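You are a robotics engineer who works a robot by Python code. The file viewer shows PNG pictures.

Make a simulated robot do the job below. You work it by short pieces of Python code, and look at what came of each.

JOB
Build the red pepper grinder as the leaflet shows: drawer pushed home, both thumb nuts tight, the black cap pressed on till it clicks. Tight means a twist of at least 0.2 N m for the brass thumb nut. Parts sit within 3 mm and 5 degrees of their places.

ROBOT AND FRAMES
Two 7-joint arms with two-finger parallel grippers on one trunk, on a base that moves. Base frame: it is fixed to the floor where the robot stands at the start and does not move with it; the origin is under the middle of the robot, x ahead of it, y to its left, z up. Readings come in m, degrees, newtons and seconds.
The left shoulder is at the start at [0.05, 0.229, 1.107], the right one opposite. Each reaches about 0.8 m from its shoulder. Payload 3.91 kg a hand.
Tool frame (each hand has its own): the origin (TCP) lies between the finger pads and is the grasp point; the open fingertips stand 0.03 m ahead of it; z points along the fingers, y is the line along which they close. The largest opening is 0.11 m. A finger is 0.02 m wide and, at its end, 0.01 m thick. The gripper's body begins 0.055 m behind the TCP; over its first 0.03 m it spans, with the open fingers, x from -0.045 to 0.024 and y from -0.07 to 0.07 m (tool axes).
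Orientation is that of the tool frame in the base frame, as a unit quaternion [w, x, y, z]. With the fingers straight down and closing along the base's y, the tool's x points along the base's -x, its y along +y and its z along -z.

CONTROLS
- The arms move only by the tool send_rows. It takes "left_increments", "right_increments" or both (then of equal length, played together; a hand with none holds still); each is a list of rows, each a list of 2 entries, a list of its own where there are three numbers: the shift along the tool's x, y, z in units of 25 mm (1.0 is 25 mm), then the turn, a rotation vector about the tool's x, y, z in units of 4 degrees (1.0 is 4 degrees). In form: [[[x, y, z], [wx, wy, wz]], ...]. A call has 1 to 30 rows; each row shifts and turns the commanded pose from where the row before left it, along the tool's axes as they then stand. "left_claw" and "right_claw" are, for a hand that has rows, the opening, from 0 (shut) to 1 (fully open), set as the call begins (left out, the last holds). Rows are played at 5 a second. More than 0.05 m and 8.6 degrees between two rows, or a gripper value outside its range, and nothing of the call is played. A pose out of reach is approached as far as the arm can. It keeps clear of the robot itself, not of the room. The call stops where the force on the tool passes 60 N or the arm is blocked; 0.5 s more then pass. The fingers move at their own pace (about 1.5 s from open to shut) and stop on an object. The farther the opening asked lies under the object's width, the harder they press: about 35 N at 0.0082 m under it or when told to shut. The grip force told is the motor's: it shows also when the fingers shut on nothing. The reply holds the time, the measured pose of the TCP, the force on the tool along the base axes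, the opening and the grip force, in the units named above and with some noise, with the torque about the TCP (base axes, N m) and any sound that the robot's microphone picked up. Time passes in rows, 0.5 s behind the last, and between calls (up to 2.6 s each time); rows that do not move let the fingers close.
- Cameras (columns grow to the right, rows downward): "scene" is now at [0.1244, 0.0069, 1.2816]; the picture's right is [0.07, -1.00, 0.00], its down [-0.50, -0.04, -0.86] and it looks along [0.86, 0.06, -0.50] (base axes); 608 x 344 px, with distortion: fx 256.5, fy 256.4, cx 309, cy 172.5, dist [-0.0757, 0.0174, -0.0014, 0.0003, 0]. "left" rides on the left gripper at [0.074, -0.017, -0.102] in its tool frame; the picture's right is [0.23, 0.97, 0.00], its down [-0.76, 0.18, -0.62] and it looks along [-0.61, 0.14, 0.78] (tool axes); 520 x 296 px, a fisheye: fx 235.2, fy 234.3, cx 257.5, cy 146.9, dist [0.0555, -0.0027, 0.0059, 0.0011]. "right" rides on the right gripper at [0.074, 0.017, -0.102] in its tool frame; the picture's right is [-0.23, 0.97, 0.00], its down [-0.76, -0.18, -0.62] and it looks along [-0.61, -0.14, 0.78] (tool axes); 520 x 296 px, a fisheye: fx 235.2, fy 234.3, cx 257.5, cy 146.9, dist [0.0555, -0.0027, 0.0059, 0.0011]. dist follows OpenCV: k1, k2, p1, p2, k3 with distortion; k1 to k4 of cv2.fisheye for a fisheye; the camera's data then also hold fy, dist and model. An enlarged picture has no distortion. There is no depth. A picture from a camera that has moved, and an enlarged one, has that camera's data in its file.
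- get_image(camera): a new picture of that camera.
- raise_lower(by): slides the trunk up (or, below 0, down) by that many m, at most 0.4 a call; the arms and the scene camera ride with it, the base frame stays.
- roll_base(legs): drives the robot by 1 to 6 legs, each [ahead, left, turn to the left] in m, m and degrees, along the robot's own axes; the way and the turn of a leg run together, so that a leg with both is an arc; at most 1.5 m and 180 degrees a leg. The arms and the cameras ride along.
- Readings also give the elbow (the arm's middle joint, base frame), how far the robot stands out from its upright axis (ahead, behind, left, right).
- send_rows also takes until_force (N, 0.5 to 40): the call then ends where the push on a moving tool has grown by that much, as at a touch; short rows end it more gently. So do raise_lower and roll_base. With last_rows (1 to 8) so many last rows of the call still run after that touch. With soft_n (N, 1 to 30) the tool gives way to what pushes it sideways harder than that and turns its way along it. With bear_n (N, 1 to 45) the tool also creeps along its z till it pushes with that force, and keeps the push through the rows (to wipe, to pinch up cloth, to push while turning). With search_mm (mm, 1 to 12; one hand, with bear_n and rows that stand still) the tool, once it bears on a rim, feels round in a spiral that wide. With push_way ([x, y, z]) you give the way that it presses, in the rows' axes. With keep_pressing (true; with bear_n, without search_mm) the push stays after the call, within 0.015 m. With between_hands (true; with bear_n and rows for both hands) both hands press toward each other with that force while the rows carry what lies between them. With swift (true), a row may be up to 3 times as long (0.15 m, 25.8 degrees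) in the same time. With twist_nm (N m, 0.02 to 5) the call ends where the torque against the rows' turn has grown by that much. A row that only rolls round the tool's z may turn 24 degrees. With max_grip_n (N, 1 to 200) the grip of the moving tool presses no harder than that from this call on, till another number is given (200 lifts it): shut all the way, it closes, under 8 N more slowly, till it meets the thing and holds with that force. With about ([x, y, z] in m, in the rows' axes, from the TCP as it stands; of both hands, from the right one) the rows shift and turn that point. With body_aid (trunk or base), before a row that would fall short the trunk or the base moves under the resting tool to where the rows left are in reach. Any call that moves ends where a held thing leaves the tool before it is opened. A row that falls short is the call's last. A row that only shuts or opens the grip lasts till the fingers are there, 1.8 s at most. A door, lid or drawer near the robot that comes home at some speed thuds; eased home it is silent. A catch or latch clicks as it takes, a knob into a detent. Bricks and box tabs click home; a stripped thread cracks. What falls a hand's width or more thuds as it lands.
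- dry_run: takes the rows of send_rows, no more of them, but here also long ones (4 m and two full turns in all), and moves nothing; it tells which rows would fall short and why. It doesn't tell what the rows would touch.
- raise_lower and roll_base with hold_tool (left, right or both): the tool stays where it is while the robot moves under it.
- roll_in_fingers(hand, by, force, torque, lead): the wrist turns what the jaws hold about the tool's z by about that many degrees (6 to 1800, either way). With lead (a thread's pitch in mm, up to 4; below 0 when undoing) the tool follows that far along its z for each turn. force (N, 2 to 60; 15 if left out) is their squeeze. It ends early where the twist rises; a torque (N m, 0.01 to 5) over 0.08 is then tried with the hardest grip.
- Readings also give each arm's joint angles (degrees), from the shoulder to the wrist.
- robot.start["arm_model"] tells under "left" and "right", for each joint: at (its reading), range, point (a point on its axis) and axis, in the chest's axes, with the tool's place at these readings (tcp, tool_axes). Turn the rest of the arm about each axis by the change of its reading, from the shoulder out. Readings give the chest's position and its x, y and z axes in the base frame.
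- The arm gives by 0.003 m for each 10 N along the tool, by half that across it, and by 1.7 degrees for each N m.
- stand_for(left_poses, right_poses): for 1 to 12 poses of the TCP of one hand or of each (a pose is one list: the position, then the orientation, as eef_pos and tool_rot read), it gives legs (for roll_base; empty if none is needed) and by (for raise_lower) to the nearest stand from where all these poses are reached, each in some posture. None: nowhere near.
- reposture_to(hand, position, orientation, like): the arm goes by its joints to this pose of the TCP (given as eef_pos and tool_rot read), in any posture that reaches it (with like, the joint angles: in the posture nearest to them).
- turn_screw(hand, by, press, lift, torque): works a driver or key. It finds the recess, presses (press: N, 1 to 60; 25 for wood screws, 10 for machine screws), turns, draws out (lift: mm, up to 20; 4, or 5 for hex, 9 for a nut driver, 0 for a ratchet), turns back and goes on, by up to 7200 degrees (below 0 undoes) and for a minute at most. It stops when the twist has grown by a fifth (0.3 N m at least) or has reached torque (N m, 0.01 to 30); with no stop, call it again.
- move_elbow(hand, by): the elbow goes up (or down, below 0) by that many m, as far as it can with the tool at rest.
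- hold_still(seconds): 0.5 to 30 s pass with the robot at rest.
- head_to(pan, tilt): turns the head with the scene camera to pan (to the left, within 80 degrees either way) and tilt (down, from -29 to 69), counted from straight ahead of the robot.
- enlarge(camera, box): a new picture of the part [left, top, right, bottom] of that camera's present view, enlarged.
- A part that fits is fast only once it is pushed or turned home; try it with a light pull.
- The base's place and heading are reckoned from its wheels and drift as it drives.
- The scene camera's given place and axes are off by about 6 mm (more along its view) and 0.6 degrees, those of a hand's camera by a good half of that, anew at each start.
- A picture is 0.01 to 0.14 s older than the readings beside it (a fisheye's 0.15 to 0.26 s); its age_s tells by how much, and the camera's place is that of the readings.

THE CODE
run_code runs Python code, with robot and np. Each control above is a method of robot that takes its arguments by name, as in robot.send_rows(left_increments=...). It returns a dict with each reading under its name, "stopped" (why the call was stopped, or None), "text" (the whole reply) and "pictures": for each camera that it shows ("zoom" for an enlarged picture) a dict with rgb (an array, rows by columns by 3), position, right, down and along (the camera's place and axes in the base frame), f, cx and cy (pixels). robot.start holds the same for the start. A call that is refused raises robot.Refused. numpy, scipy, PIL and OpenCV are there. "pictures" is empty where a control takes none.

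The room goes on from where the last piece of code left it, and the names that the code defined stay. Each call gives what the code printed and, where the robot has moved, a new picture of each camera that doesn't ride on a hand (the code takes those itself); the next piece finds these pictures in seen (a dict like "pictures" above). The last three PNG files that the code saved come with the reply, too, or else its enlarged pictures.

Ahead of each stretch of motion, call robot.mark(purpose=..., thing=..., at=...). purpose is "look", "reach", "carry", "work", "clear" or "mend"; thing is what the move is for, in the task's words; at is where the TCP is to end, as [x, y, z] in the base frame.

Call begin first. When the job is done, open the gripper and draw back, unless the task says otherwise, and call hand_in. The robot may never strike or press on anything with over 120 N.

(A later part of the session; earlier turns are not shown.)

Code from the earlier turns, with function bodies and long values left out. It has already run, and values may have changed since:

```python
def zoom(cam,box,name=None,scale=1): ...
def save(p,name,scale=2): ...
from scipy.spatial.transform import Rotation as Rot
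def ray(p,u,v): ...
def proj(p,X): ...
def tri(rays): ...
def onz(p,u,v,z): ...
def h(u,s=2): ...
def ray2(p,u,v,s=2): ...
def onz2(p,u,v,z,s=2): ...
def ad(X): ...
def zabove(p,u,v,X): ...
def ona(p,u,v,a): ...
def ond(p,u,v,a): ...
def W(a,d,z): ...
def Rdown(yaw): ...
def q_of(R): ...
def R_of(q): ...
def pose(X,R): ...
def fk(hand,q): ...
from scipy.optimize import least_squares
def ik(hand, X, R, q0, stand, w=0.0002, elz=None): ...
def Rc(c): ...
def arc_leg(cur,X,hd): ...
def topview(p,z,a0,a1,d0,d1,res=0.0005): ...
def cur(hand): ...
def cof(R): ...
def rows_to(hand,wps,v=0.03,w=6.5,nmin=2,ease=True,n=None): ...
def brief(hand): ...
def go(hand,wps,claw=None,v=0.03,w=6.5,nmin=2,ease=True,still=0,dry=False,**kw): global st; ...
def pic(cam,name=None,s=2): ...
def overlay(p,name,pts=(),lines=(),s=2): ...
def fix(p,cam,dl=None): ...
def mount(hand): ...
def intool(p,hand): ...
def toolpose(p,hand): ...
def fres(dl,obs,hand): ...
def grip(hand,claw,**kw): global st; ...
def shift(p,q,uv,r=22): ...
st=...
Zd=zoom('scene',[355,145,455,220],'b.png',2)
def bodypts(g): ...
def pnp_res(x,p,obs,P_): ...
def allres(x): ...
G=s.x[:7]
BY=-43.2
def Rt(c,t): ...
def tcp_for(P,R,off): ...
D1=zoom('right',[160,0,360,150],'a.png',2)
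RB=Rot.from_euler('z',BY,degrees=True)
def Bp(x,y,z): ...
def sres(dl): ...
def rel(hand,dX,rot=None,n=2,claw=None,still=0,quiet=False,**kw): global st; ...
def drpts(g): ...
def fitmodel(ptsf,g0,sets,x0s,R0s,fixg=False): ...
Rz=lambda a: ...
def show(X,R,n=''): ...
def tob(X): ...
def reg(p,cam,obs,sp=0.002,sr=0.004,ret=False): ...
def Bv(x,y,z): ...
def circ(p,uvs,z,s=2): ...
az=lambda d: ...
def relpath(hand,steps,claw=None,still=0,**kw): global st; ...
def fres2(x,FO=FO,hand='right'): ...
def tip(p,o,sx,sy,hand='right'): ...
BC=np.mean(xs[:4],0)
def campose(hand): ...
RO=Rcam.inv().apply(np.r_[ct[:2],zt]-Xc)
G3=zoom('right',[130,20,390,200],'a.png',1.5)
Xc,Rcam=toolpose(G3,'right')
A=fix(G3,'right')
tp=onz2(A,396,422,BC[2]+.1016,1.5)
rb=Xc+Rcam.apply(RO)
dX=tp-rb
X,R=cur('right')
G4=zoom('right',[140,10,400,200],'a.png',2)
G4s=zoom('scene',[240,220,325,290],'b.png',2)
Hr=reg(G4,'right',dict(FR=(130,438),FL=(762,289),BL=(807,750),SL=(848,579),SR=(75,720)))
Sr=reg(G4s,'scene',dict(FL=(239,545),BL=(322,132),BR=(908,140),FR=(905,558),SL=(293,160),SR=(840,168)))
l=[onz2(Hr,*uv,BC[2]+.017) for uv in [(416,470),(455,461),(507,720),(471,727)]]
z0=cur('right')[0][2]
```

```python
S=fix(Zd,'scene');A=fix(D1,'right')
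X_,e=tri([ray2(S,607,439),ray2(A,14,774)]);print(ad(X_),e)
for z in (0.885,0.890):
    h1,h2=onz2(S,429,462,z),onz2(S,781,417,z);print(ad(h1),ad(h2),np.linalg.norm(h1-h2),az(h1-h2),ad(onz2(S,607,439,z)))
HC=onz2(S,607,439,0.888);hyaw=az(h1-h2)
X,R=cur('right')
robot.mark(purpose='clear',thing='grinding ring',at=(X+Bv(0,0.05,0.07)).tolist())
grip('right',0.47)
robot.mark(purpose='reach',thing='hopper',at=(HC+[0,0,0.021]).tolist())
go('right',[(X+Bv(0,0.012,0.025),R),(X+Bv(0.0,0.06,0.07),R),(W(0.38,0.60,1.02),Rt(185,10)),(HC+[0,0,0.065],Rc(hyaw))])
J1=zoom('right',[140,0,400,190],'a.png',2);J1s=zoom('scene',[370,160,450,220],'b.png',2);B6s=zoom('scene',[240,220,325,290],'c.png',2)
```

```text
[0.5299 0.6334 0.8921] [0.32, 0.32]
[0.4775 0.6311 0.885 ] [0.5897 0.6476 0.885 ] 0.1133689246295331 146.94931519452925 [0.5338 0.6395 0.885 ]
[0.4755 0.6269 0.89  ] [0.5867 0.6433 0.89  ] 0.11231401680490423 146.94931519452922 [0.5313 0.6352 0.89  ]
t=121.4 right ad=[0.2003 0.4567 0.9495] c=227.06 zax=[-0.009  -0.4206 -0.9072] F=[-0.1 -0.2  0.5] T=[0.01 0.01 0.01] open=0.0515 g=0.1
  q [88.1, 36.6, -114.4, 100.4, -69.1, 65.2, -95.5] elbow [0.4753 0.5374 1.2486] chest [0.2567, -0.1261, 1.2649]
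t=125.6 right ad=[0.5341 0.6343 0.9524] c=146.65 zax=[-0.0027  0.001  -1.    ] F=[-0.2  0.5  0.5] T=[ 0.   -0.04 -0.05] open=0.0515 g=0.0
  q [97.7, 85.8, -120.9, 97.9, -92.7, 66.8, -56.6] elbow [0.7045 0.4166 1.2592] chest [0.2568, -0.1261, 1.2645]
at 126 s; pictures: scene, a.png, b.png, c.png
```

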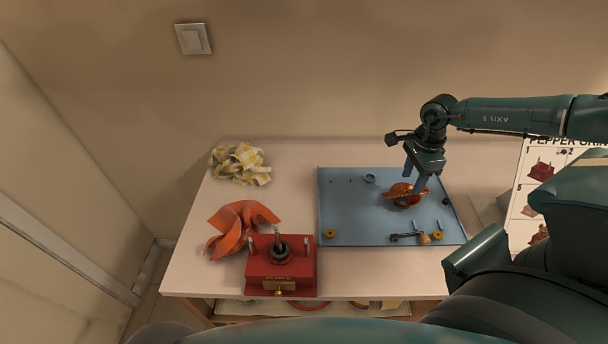

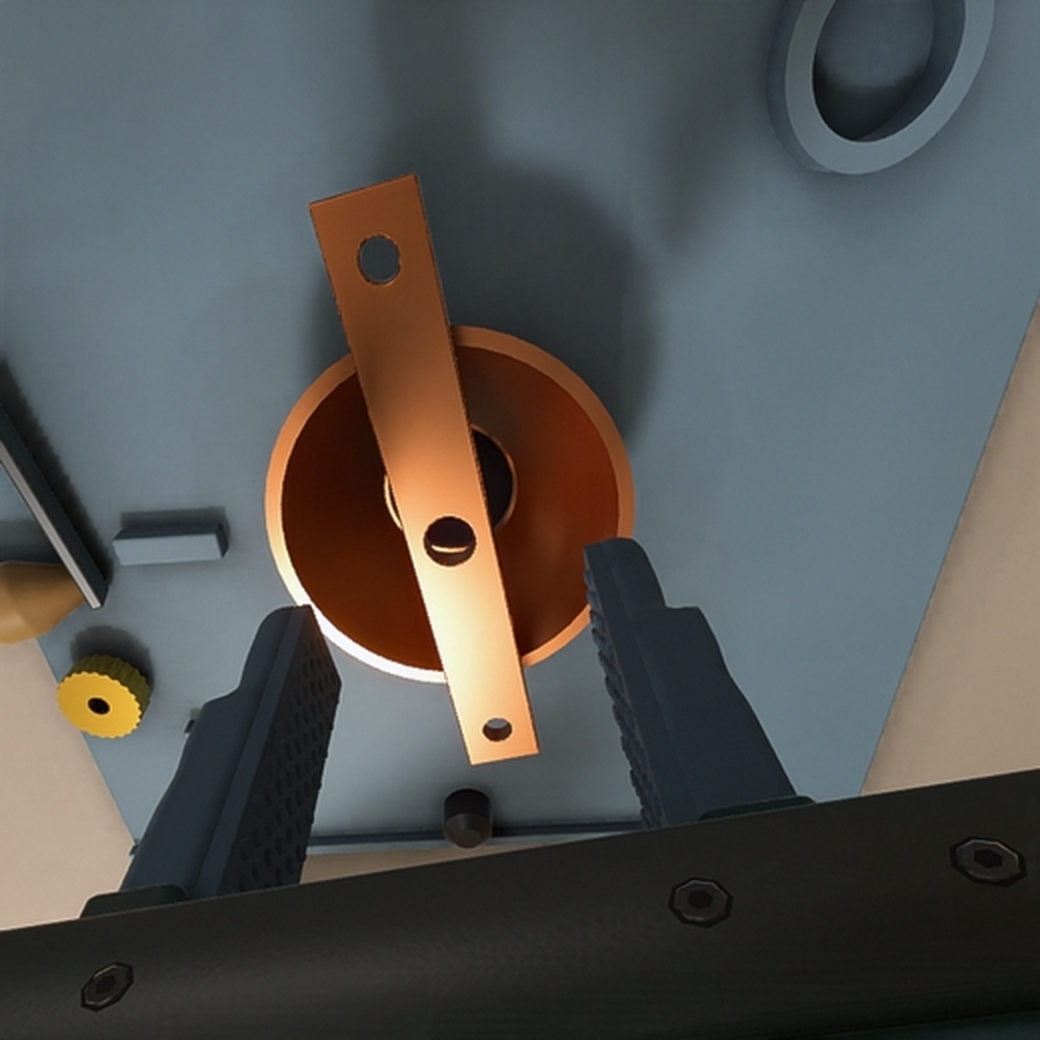

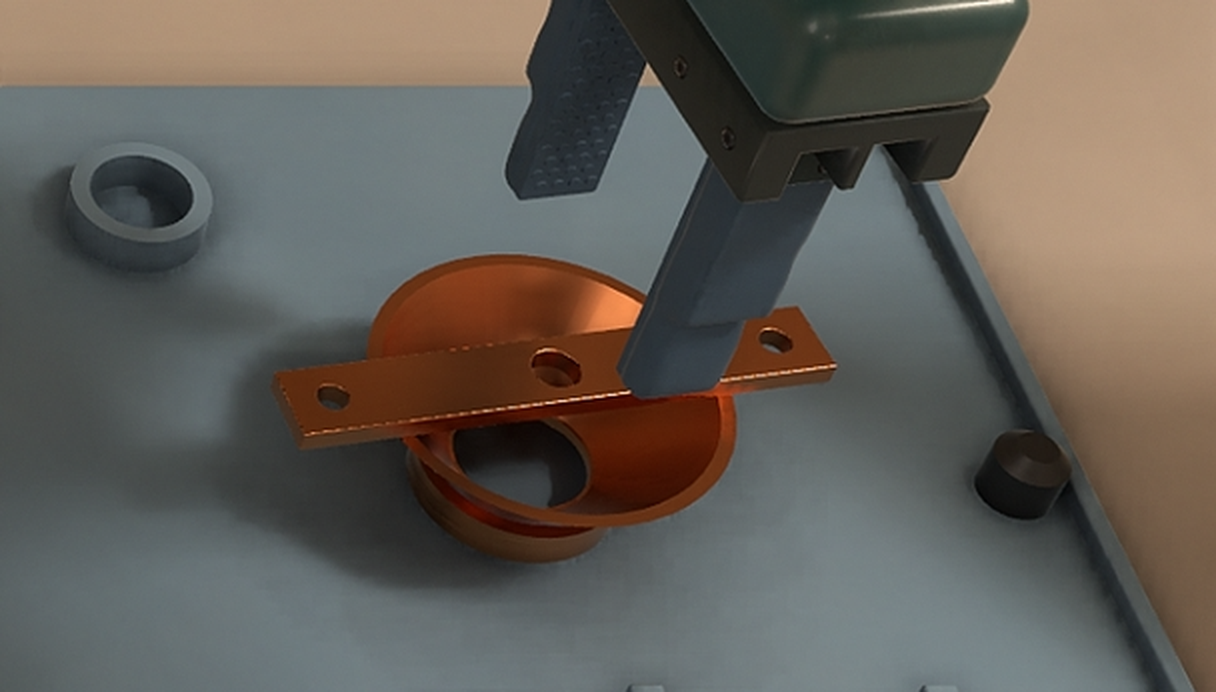

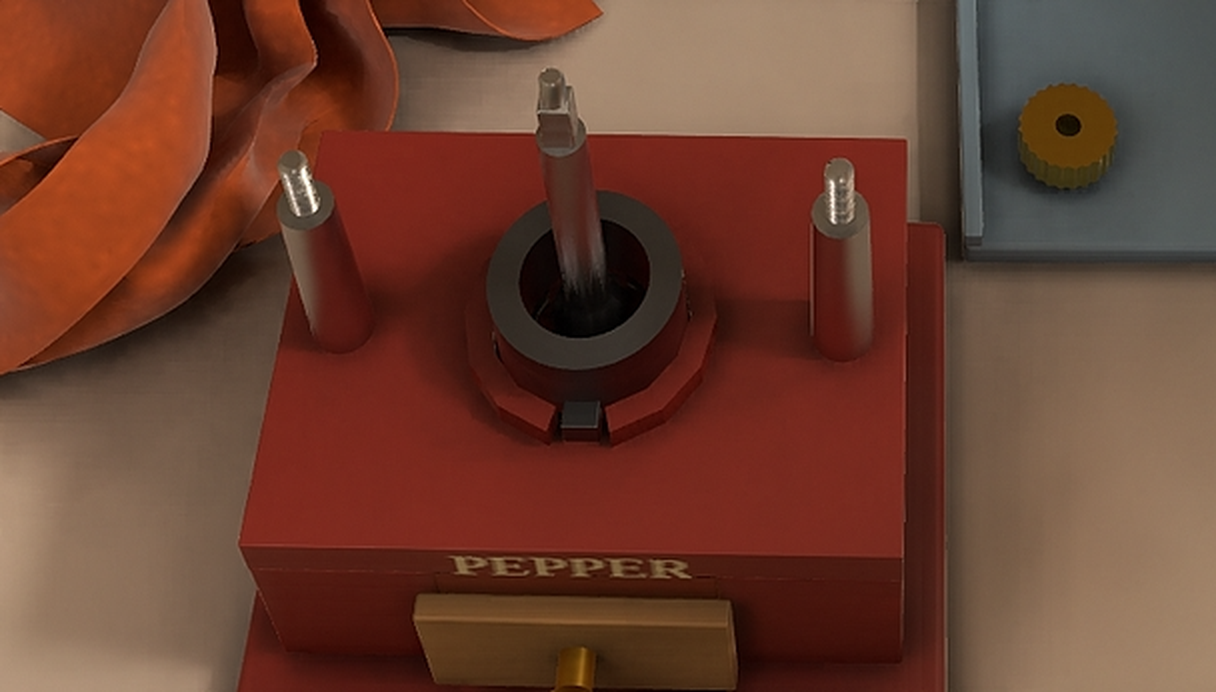

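```python
def hpts(g):
    L,w,t=g
    return dict(HL=(-G[1],0,0),HR=(G[1],0,0),HC=(0,0,0),FL=(-L,-w,0),BL=(-L,w,0),FR=(L,-w,0),BR=(L,w,0),FLb=(-L,-w,-t),FRb=(L,-w,-t))
sets=[[(J1,'right',dict(HL=(379,259),HC=(450,541),HR=(497,729),FL=(309,204),BL=(415,173),FR=(471,765),BR=(538,753)))],
[(J1s,'scene',dict(HL=(333,396),HC=(555,368),HR=(775,340),FL=(301,436),BL=(276,372),BR=(799,306),FR=(838,366),FLb=(301,450),FRb=(831,382)))]]
GH,ps=fitmodel(hpts,[.068,.011,.005],sets,[HC,HC],[Rz(-33)]*2)
for p in ps: show(*p)
A=fix(J1,'right');z=ps[0][0][2]
print(circ(A,[(357,259),(401,259),(379,234),(379,285)],z)[1],circ(A,[(424,541),(476,541),(450,516),(450,566)],z)[1],circ(A,[(282,510),(620,500),(470,348),(420,669)],z-.005)[1])
Xc,Rcam=toolpose(J1,'right');show(Xc,Rcam)
X,R=cur('right');dX=ps[0][0]+[0,0,0.0215]-Xc;Rn=Rz(cof(ps[0][1])-180-cof(Rcam))*R;print(ad(dX))
go('right',[(X+dX*[1,1,.5],Rn),(X+dX,Rn)],v=0.009,claw=0.32)
if np.linalg.norm(st['right_contact_force'])<3:
    grip('right',0)
J2=zoom('right',[140,0,400,190],'a.png',2);J2s=zoom('scene',[370,160,450,220],'b.png',2)
```

```text
g [0.0675 0.01   0.0058] rms 0.83 max 2.2
 [0.5318 0.6336 0.8877] yaw 326.66 up [-0.0006 -0.0064  1.    ]
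 [0.5362 0.6432 0.88  ] yaw 325.86 up [-0.0246 -0.0035  0.9997]
0.008142904642560385 0.012147604047877384 0.07925106636558635
 [0.5342 0.6348 0.9513] yaw 146.54 up [-0.0026 -0.0003 -1.    ]
[-0.0024 -0.0012 -0.0422]
t=127.3 right ad=[0.532  0.6339 0.9113] c=146.65 zax=[ 0.0054  0.0025 -1.    ] F=[-0.8  0.3 -1.1] T=[-0.   -0.01  0.  ] open=0.0348 g=0.1
  q [92.0, 81.9, -123.1, 94.7, -92.8, 59.1, -55.5] elbow [0.6891 0.4332 1.258 ] chest [0.2567, -0.1261, 1.2645]
t=128.1 right ad=[0.532  0.6341 0.9114] c=146.65 zax=[ 0.0054  0.0025 -1.    ] F=[-0.4  0.5  0.7] T=[0.   0.03 0.02] open=0.0199 g=34.6
  q [92.0, 81.9, -123.1, 94.7, -92.8, 59.1, -55.5] elbow [0.6891 0.4332 1.258 ] chest [0.2567, -0.1261, 1.2645]
at 128 s; pictures: scene, a.png, b.png
```

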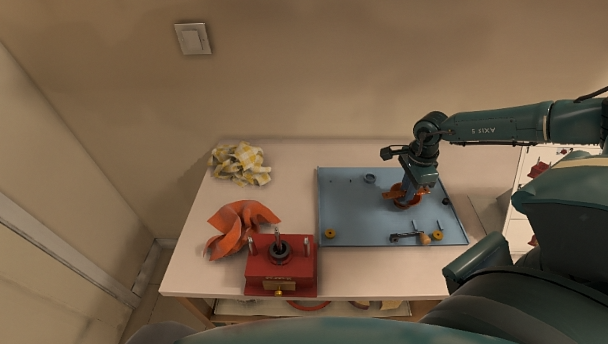

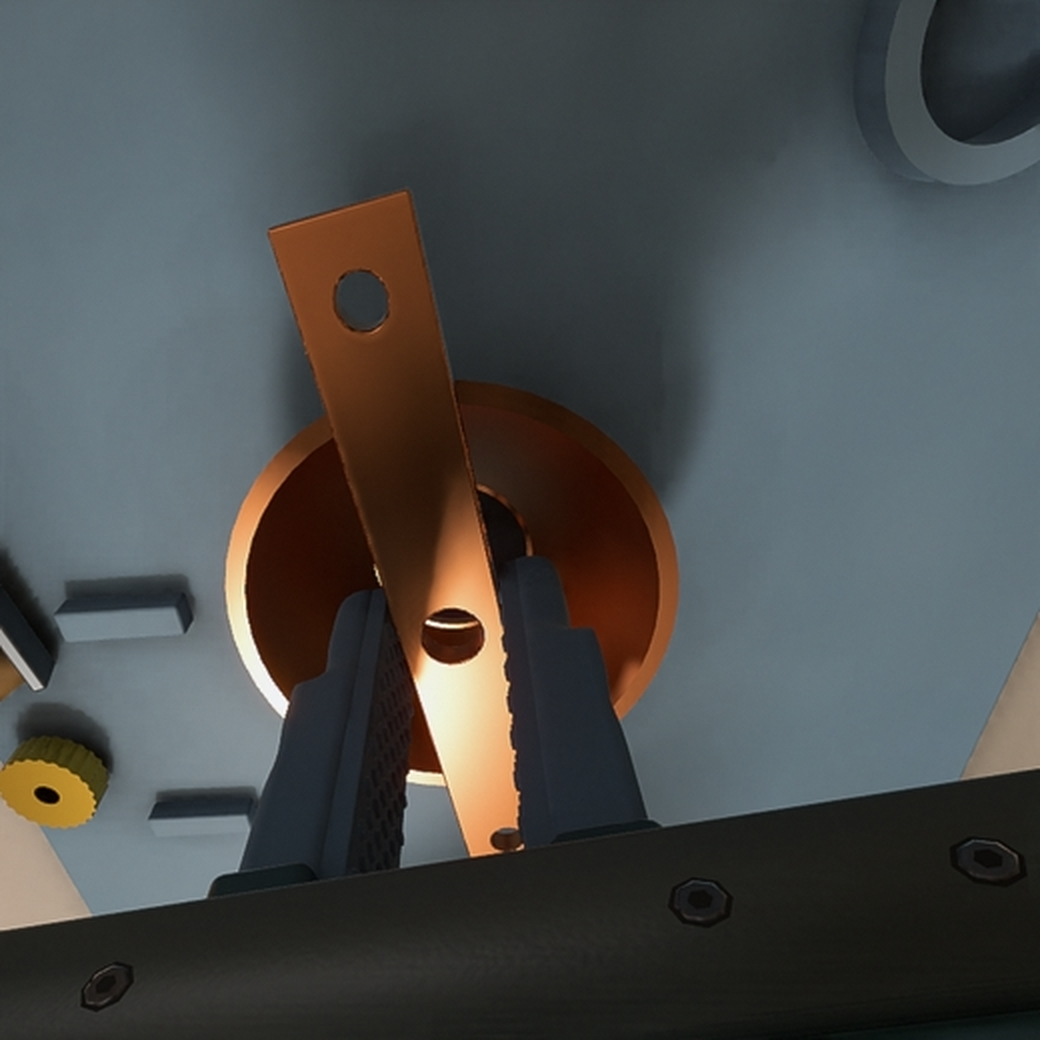

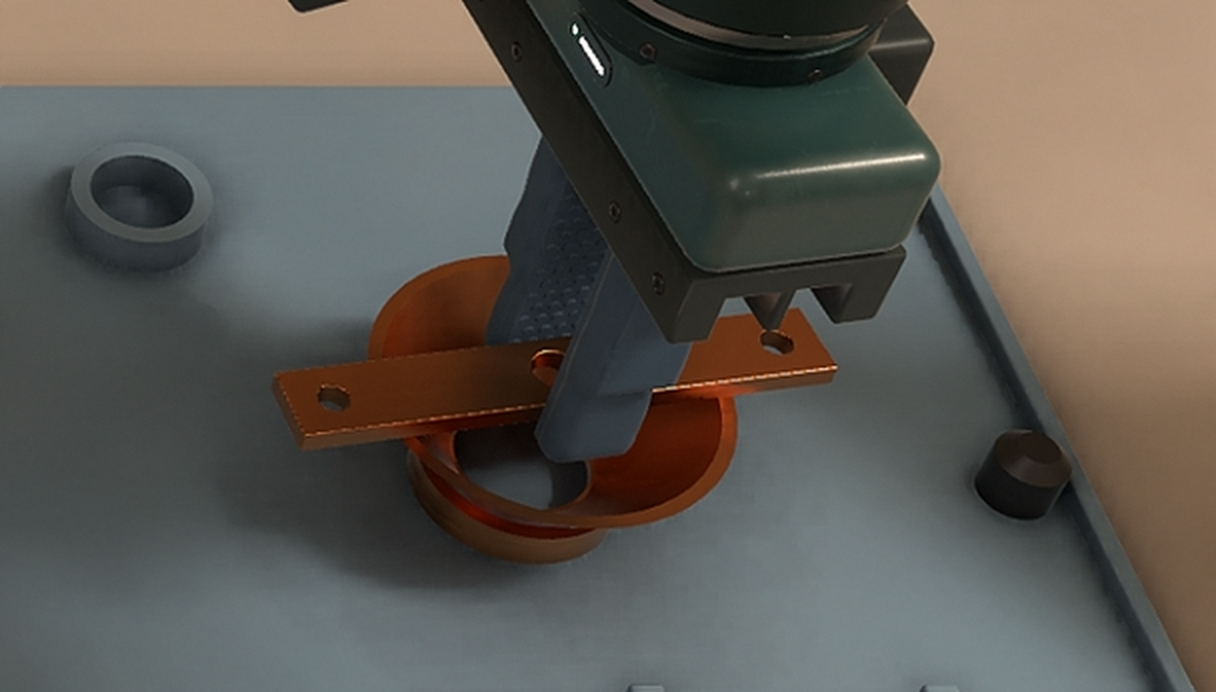

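```python
HOBS=dict(HL=(362,300),HC=(453,636),HR=(507,839),FL=(267,229),BL=(410,187))
_,ps=fitmodel(hpts,GH,[[(J2,'right',HOBS)]],[HC],[Rz(-33)],fixg=True);show(*ps[0])
Xc,Rcam=toolpose(J2,'right');Ht=Rcam.inv().apply(ps[0][0]-Xc);HR_=Rcam.inv()*ps[0][1];print(Ht,cof(ps[0][1])-180-cof(Rcam))
X,R=cur('right');Rp=Rz(BY+360-cof(ps[0][1]))*R
T=lambda z:tcp_for(Bp(0,0,z),Rp,Ht)
robot.mark(purpose='carry',thing='hopper',at=T(0.058).tolist())
go('right',[(X+W(-0.005,0,0.05),R),(T(0.17)+W(0.09,0.06,0),Rp),(T(0.16),Rp),(T(0.15),Rp)],v=0.025)
J3=zoom('right',[140,0,400,190],'a.png',2);J3s=zoom('scene',[225,185,335,290],'b.png',2)
```

```text
g [  0.0675 -21.3727 -18.0206] rms 0.33 max 0.5
 [0.5311 0.6335 0.8906] yaw 326.49 up [-0.0031  0.0594  0.9982]
[ 0.0016 -0.      0.0213] -0.06036262194342612
t=132.7 right ad=[0.2064 0.4487 1.0814] c=137.44 zax=[ 0.0028 -0.0075 -1.    ] F=[ 0.7 -0.6 -0.4] T=[-0.03  0.02  0.  ] open=0.0199 g=35.1
  q [103.8, 38.6, -105.2, 121.7, -83.7, 79.0, 21.3] elbow [0.4901 0.533  1.3284] chest [0.2567, -0.1271, 1.2713]
at 133 s; pictures: scene, a.png, b.png
```

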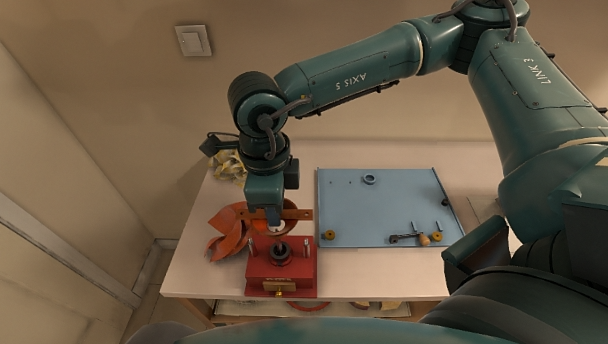

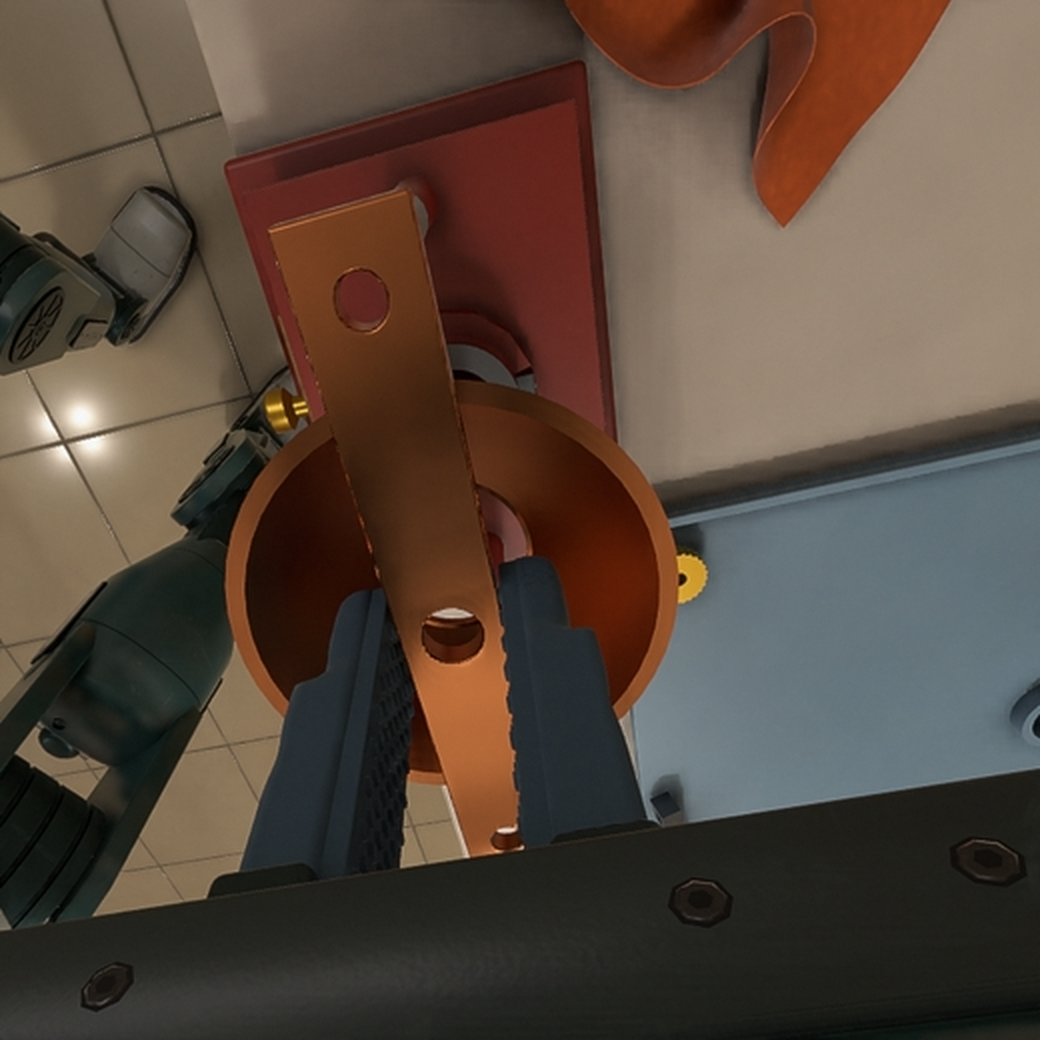

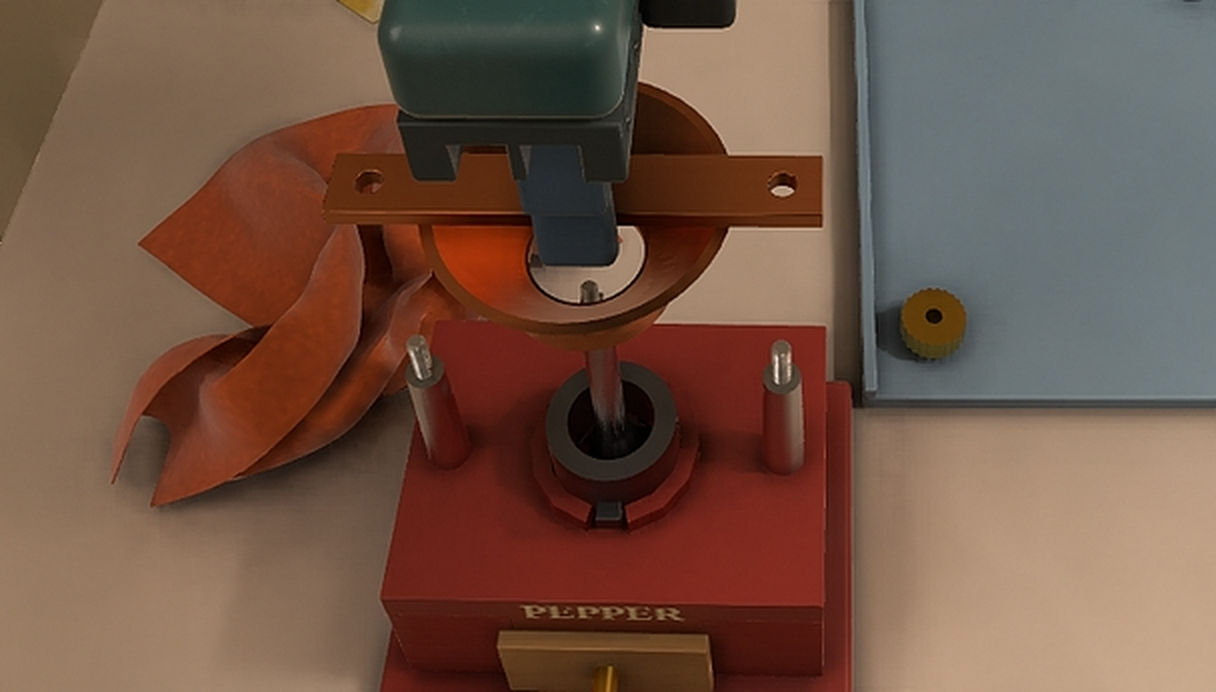

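```python
def fitpose(P,views,X0,R0,sl=0.01):
    def res(x):
        R_=Rot.from_rotvec(x[3:])*R0;r=[]
        for p,o in views: r+=list(((np.atleast_2d(proj(p,R_.apply([P[k] for k in o])+x[:3]))+.5)*2-.5-np.array(list(o.values()))).ravel())
        return np.r_[r,x[3:5]/sl]
    s=least_squares(res,np.r_[X0,0,0,0],x_scale=.001);R_=Rot.from_rotvec(s.x[3:])*R0
    print('in body',tob(s.x[:3]),'rot',np.degrees((RB.inv()*R_).as_rotvec()).round(2),'res',np.abs(s.fun[:-2]).max().round(1));return s.x[:3],R_
Hr=reg(J3,'right',dict(FL=(241,192),BL=(573,98)));Sr=reg(J3s,'scene',dict(FL=(381,599),FR=(823,607),BR=(826,326),SL=(415,341),SR=(780,346)))
Xh,Rh=fitpose(hpts(GH),[(Hr,HOBS),(Sr,dict(HL=(370,181),HR=(782,184),FR=(823,213),BR=(822,156),BL=(335,154),FL=(323,210)))],Bp(0,0,.15),RB)
b=tob(Xh);rv=np.degrees((RB*Rh.inv()).as_rotvec())
if np.abs(b[:2]).max()<0.006:
    rel('right',Bv(-b[0],0.0005-b[1],0.112-b[2]),rot=[0,0,rv[2]],n=5)
J4=zoom('right',[140,0,400,190],'a.png',2);J4s=zoom('scene',[230,200,330,290],'b.png',2);J4l=zoom('left',[105,0,200,70],'c.png',2)
```

```text
reg right [-0.0007  0.0027 -0.0011 -0.0016 -0.0003 -0.0014] 0.5
reg scene [ 0.0008 -0.0007 -0.0014 -0.0003  0.0003  0.0027] 0.9
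in body [0.0025 0.0001 0.1546] rot [-0.73 -0.19  0.34] res 4.3
t=134.1 right ad=[0.2026 0.4473 1.0378] c=136.72 zax=[ 0.0056  0.002  -1.    ] F=[ 0.   0.6 -1.9] T=[-0.01 -0.02 -0.01] open=0.0199 g=35.0
  q [99.7, 36.9, -109.5, 121.1, -90.3, 74.7, 23.7] elbow [0.4775 0.537  1.3064] chest [0.2567, -0.1272, 1.2718]
at 134 s; pictures: scene, a.png, b.png, c.png
```

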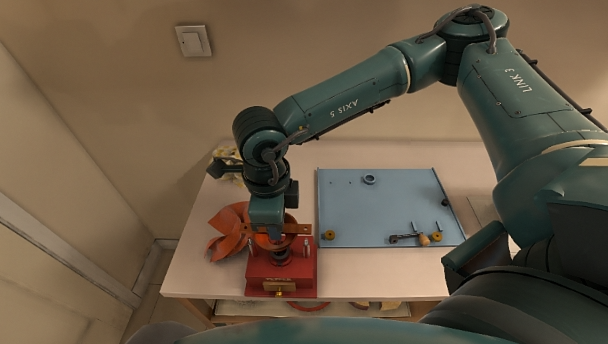

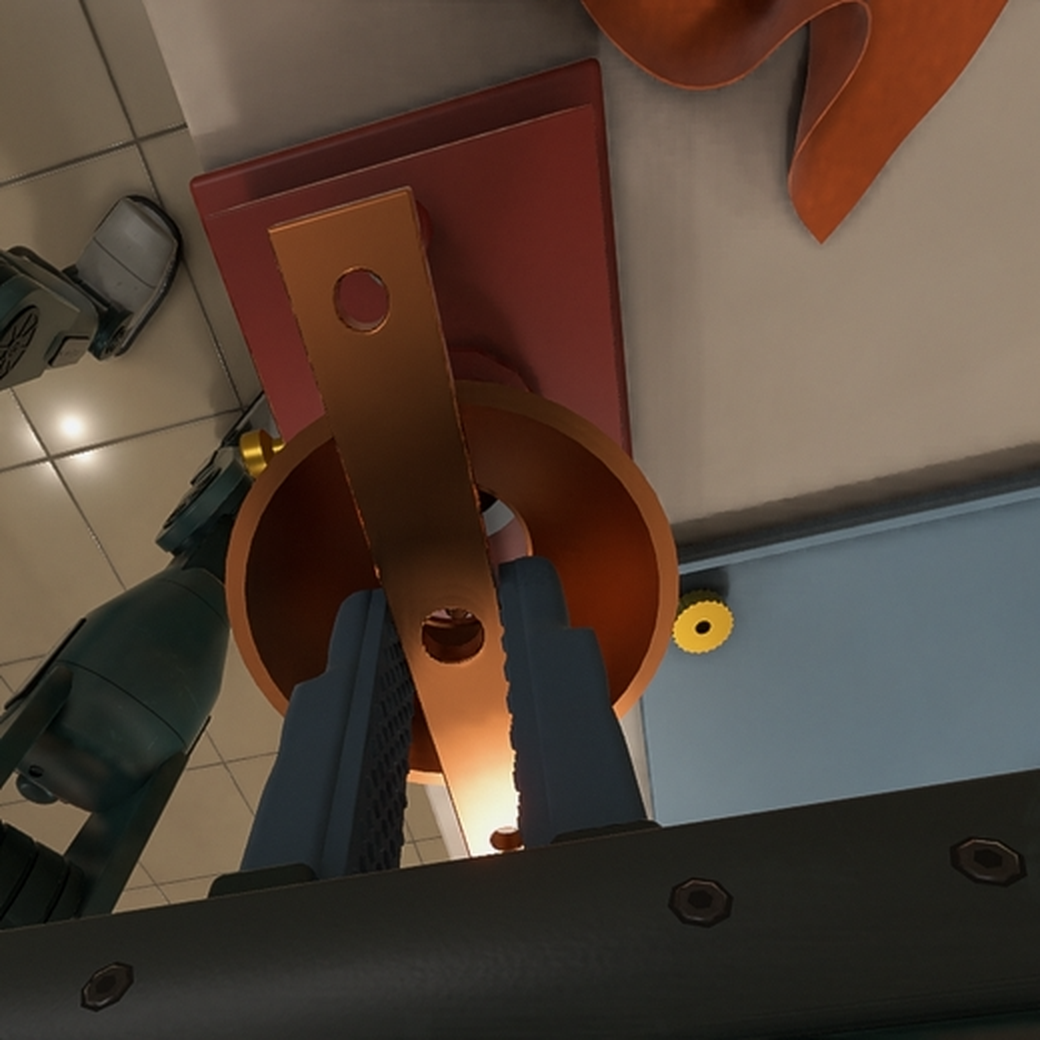

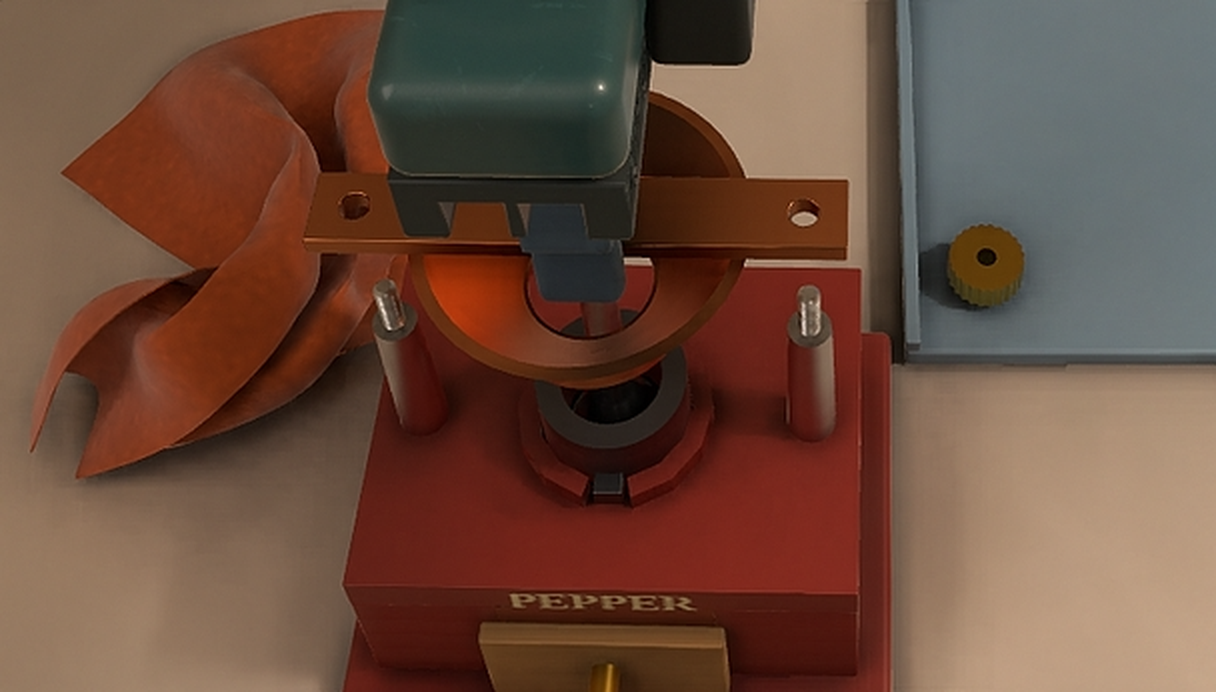

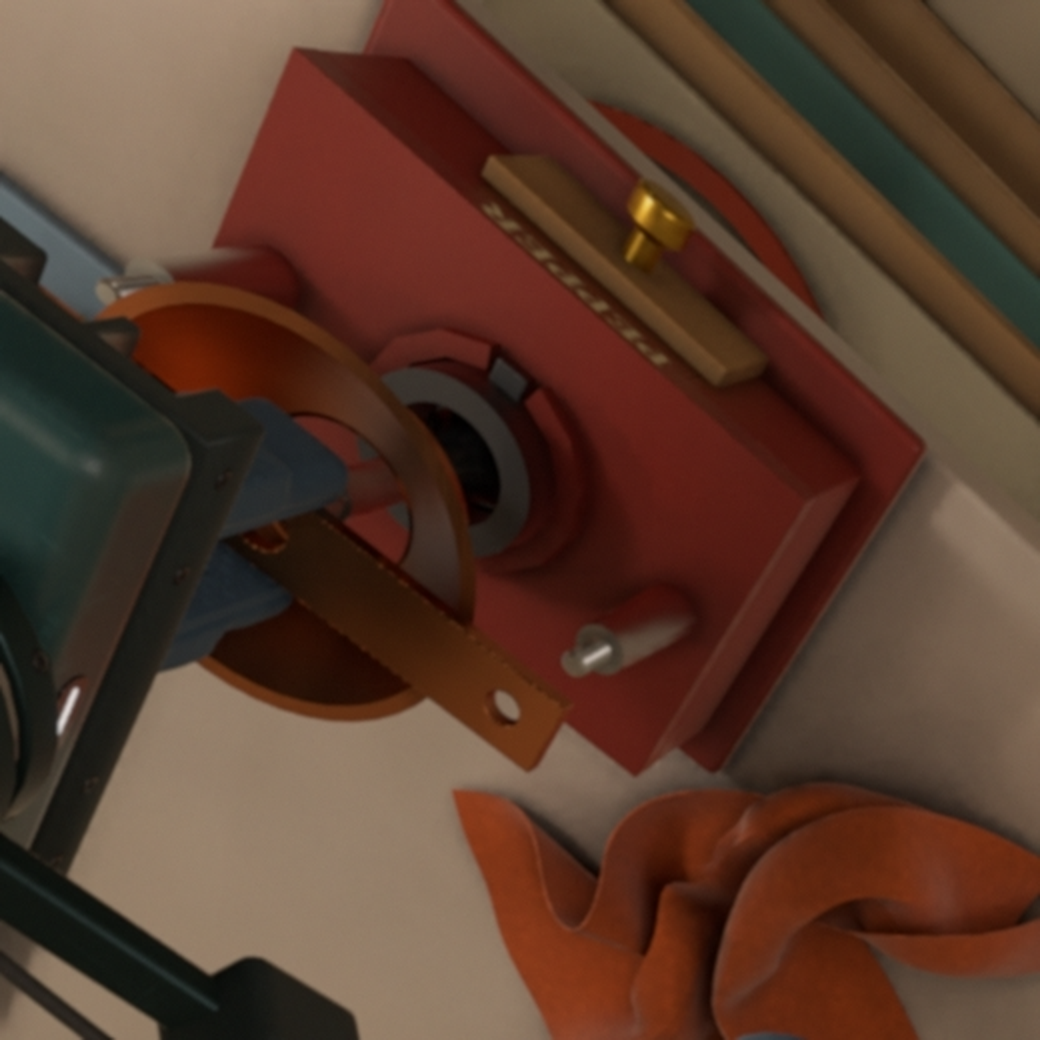

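```python
Hr=reg(J4,'right',dict(FL=(207,216),BL=(592,103)));Sr=reg(J4s,'scene',dict(FL=(343,584),FR=(859,593),BR=(862,269),SL=(384,286),SR=(809,291)))
Lr=reg(J4l,'left',dict(FR=(294,47),FL=(806,501),BL=(637,776),SL=(573,662),SR=(107,291)))
Xh,Rh=fitpose(hpts(GH),[(Hr,HOBS),(Sr,dict(HL=(354,205),HR=(803,211),FR=(848,247),BR=(848,180),BL=(317,172),FL=(303,239))),(Lr,dict(HL=(502,707),BL=(529,771)))],Bp(0,0,.11),RB)
b=tob(Xh);rv=np.degrees((RB*Rh.inv()).as_rotvec())
if np.abs(b[:2]).max()<0.003:
    rel('right',Bv(0.0002-b[0],0.0006-b[1],0.089-b[2]),rot=[0,0,rv[2]],n=6,until_force=4)
J5=zoom('right',[225,105,295,175],'a.png',2);J5s=zoom('scene',[230,200,330,290],'b.png',2);J5w=zoom('right',[140,0,400,190],'c.png',2)
```

```text
reg right [-0.0007  0.0032 -0.0035 -0.0005 -0.001  -0.0007] 0.7
reg scene [ 0.0003 -0.0005 -0.0015 -0.0002  0.0006  0.0021] 0.9
reg left [-0.0001  0.0014  0.0003  0.0019  0.0002  0.0006] 0.7
in body [-0.0001 -0.0013  0.1124] rot [-0.06 -0.13 -0.41] res 8.4
t=136.1 right ad=[0.2035 0.45   1.0157] c=137.44 zax=[ 0.0056  0.0021 -1.    ] F=[-0.   0.5  0.9] T=[ 0.01 -0.   -0.05] open=0.0199 g=34.6
  q [97.1, 36.5, -111.1, 120.0, -93.5, 72.9, 23.2] elbow [0.4781 0.5376 1.2983] chest [0.2566, -0.1274, 1.2718]
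   ["stopped in row 6 (right hand): the force on the tool changed by as much as was asked; the commanded pose now lies on the row's line, as far along as the tool got"]
at 136 s; pictures: scene, a.png, b.png, c.png
```

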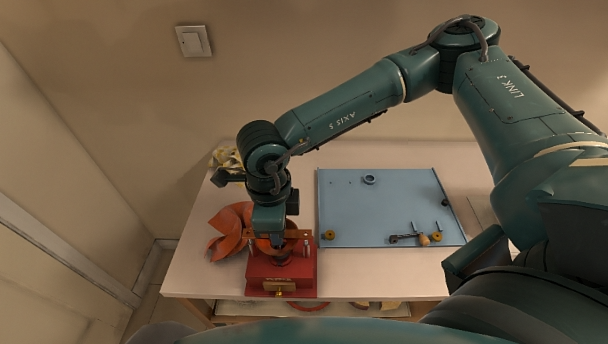

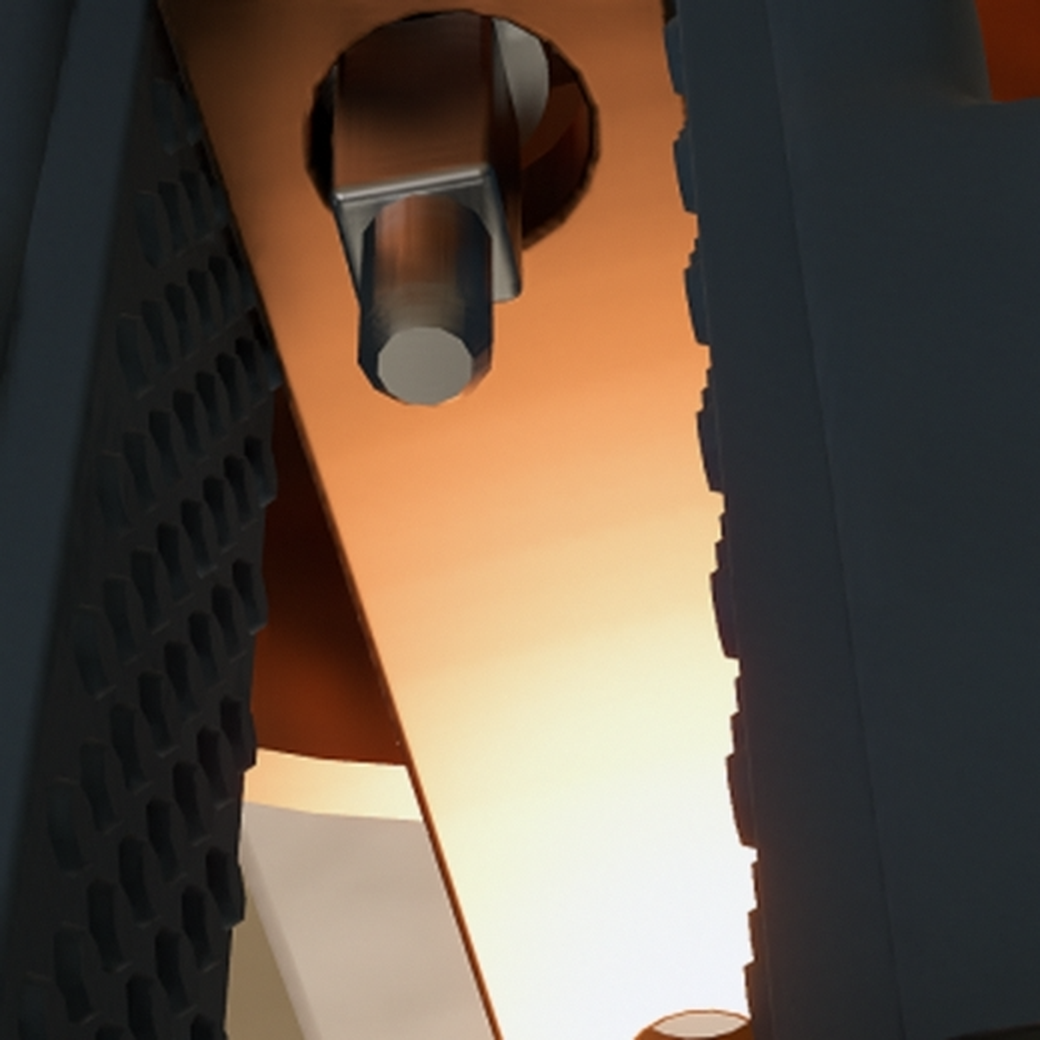

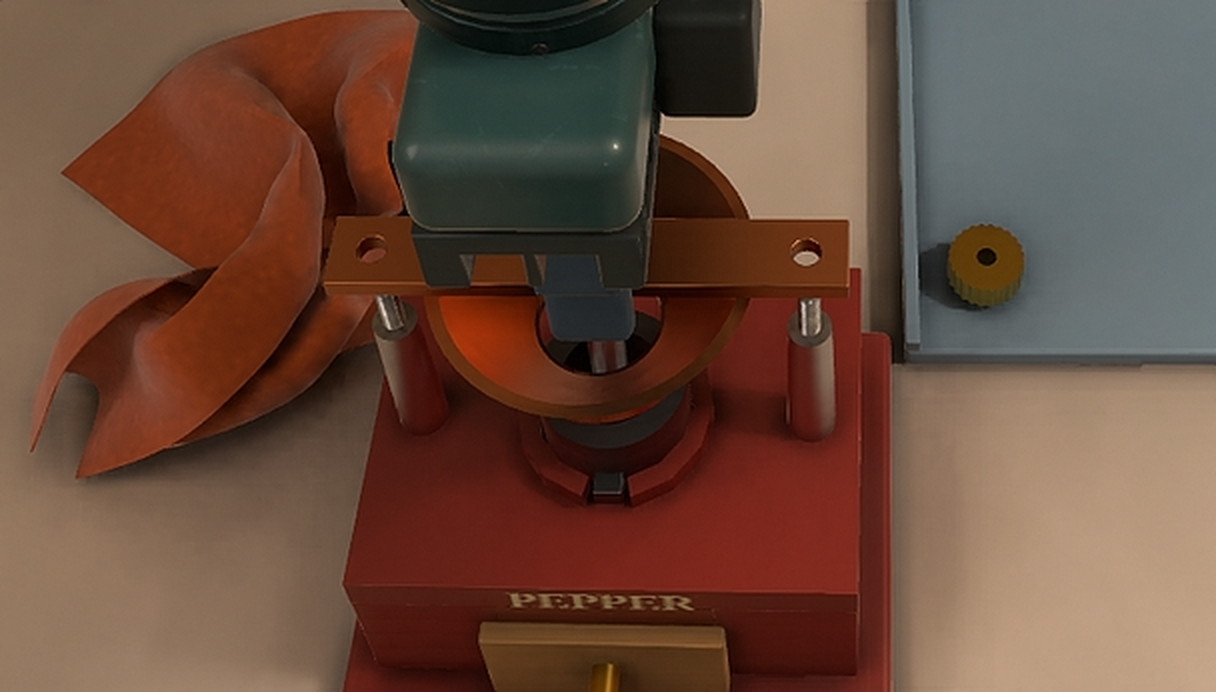

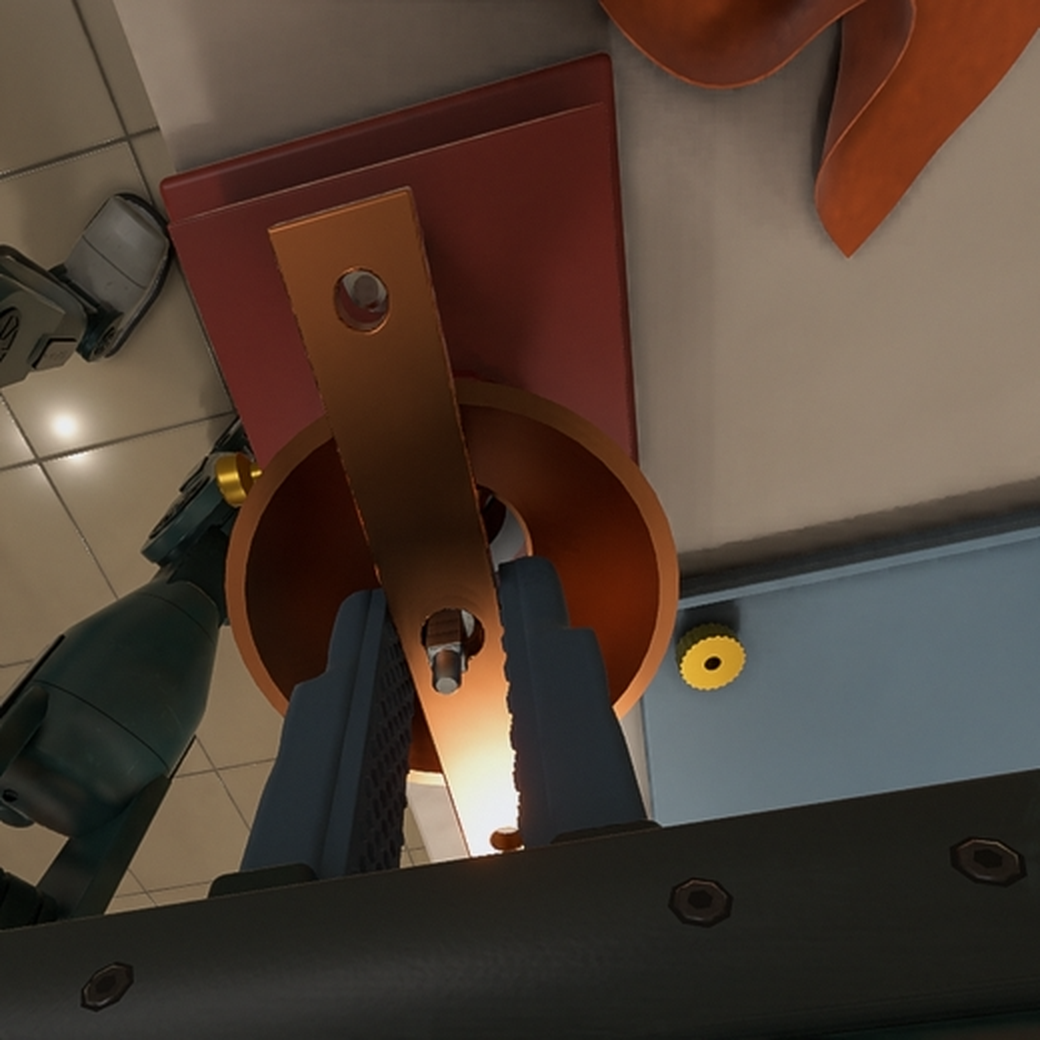

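```python
Hr=reg(J5w,'right',dict(FL=(170,222),BL=(602,101)),ret=True);A=fix(J5,'right',Hr);Hr=fix(J5w,'right',Hr)
Sr=reg(J5s,'scene',dict(FL=(343,584),FR=(859,593),BR=(862,269),PL=(395,321),PR=(810,328)))
Xh,Rh=fitpose(hpts(GH),[(Hr,HOBS),(Sr,dict(HL=(372,247),HR=(806,250),FR=(849,285),BR=(849,220),BL=(336,216),FL=(324,281)))],Bp(0,0,.09),RB)
z=Xh[2];hc=onz2(A,452,135,z)
for dz in (0.0135,0.0156): print('pin - hole',RB.inv().apply(onz2(A,425,366,z+dz)-hc))
print('stud - hole',RB.inv().apply(onz2(Hr,366,293,BC[2]+.071)-onz2(Hr,362,299,z)))
```

```text
reg right [ 0.0005  0.0018 -0.001  -0.0007  0.0016 -0.0017] 0.4
reg scene [ 0.0003 -0.0003 -0.0011 -0.0001  0.0003  0.0013] 0.5
in body [0.0002 0.0013 0.088 ] rot [-0.43 -0.09  0.41] res 3.6
pin - hole [ 0.002  -0.0015  0.0135]
pin - hole [ 0.0006 -0.0012  0.0156]
stud - hole [ 0.0013 -0.0014 -0.017 ]
at 136 s; pictures: none, as the robot has not moved
```

```python
z0=cur('right')[0][2]
rel('right',Bv(0.0007,-0.0013,0.0005),rot=[0,0,-0.25],n=1,quiet=True)
rel('right',Bv(0,0,-0.036),n=18,until_force=5)
print(cur('right')[0][2]-z0)
J6s=zoom('scene',[230,200,330,290],'b.png',2);J6w=zoom('right',[140,0,400,190],'c.png',2)
```

```text
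t=137.7 right ad=[0.2042 0.4482 1.0154] c=136.67 zax=[ 0.0012  0.0026 -1.    ] F=[ 0.5 -1.   0.7] T=[0.   0.01 0.02] open=0.0199 g=34.9
  q [97.0, 36.5, -111.0, 120.3, -93.7, 72.9, 24.1] elbow [0.4777 0.5387 1.2938] chest [0.2566, -0.1274, 1.2717]
   ["stopped in row 3 (right hand): the force on the tool changed by as much as was asked; the commanded pose now lies on the row's line, as far along as the tool got"]
-0.00029999999999996696
at 138 s; pictures: scene, b.png, c.png
```

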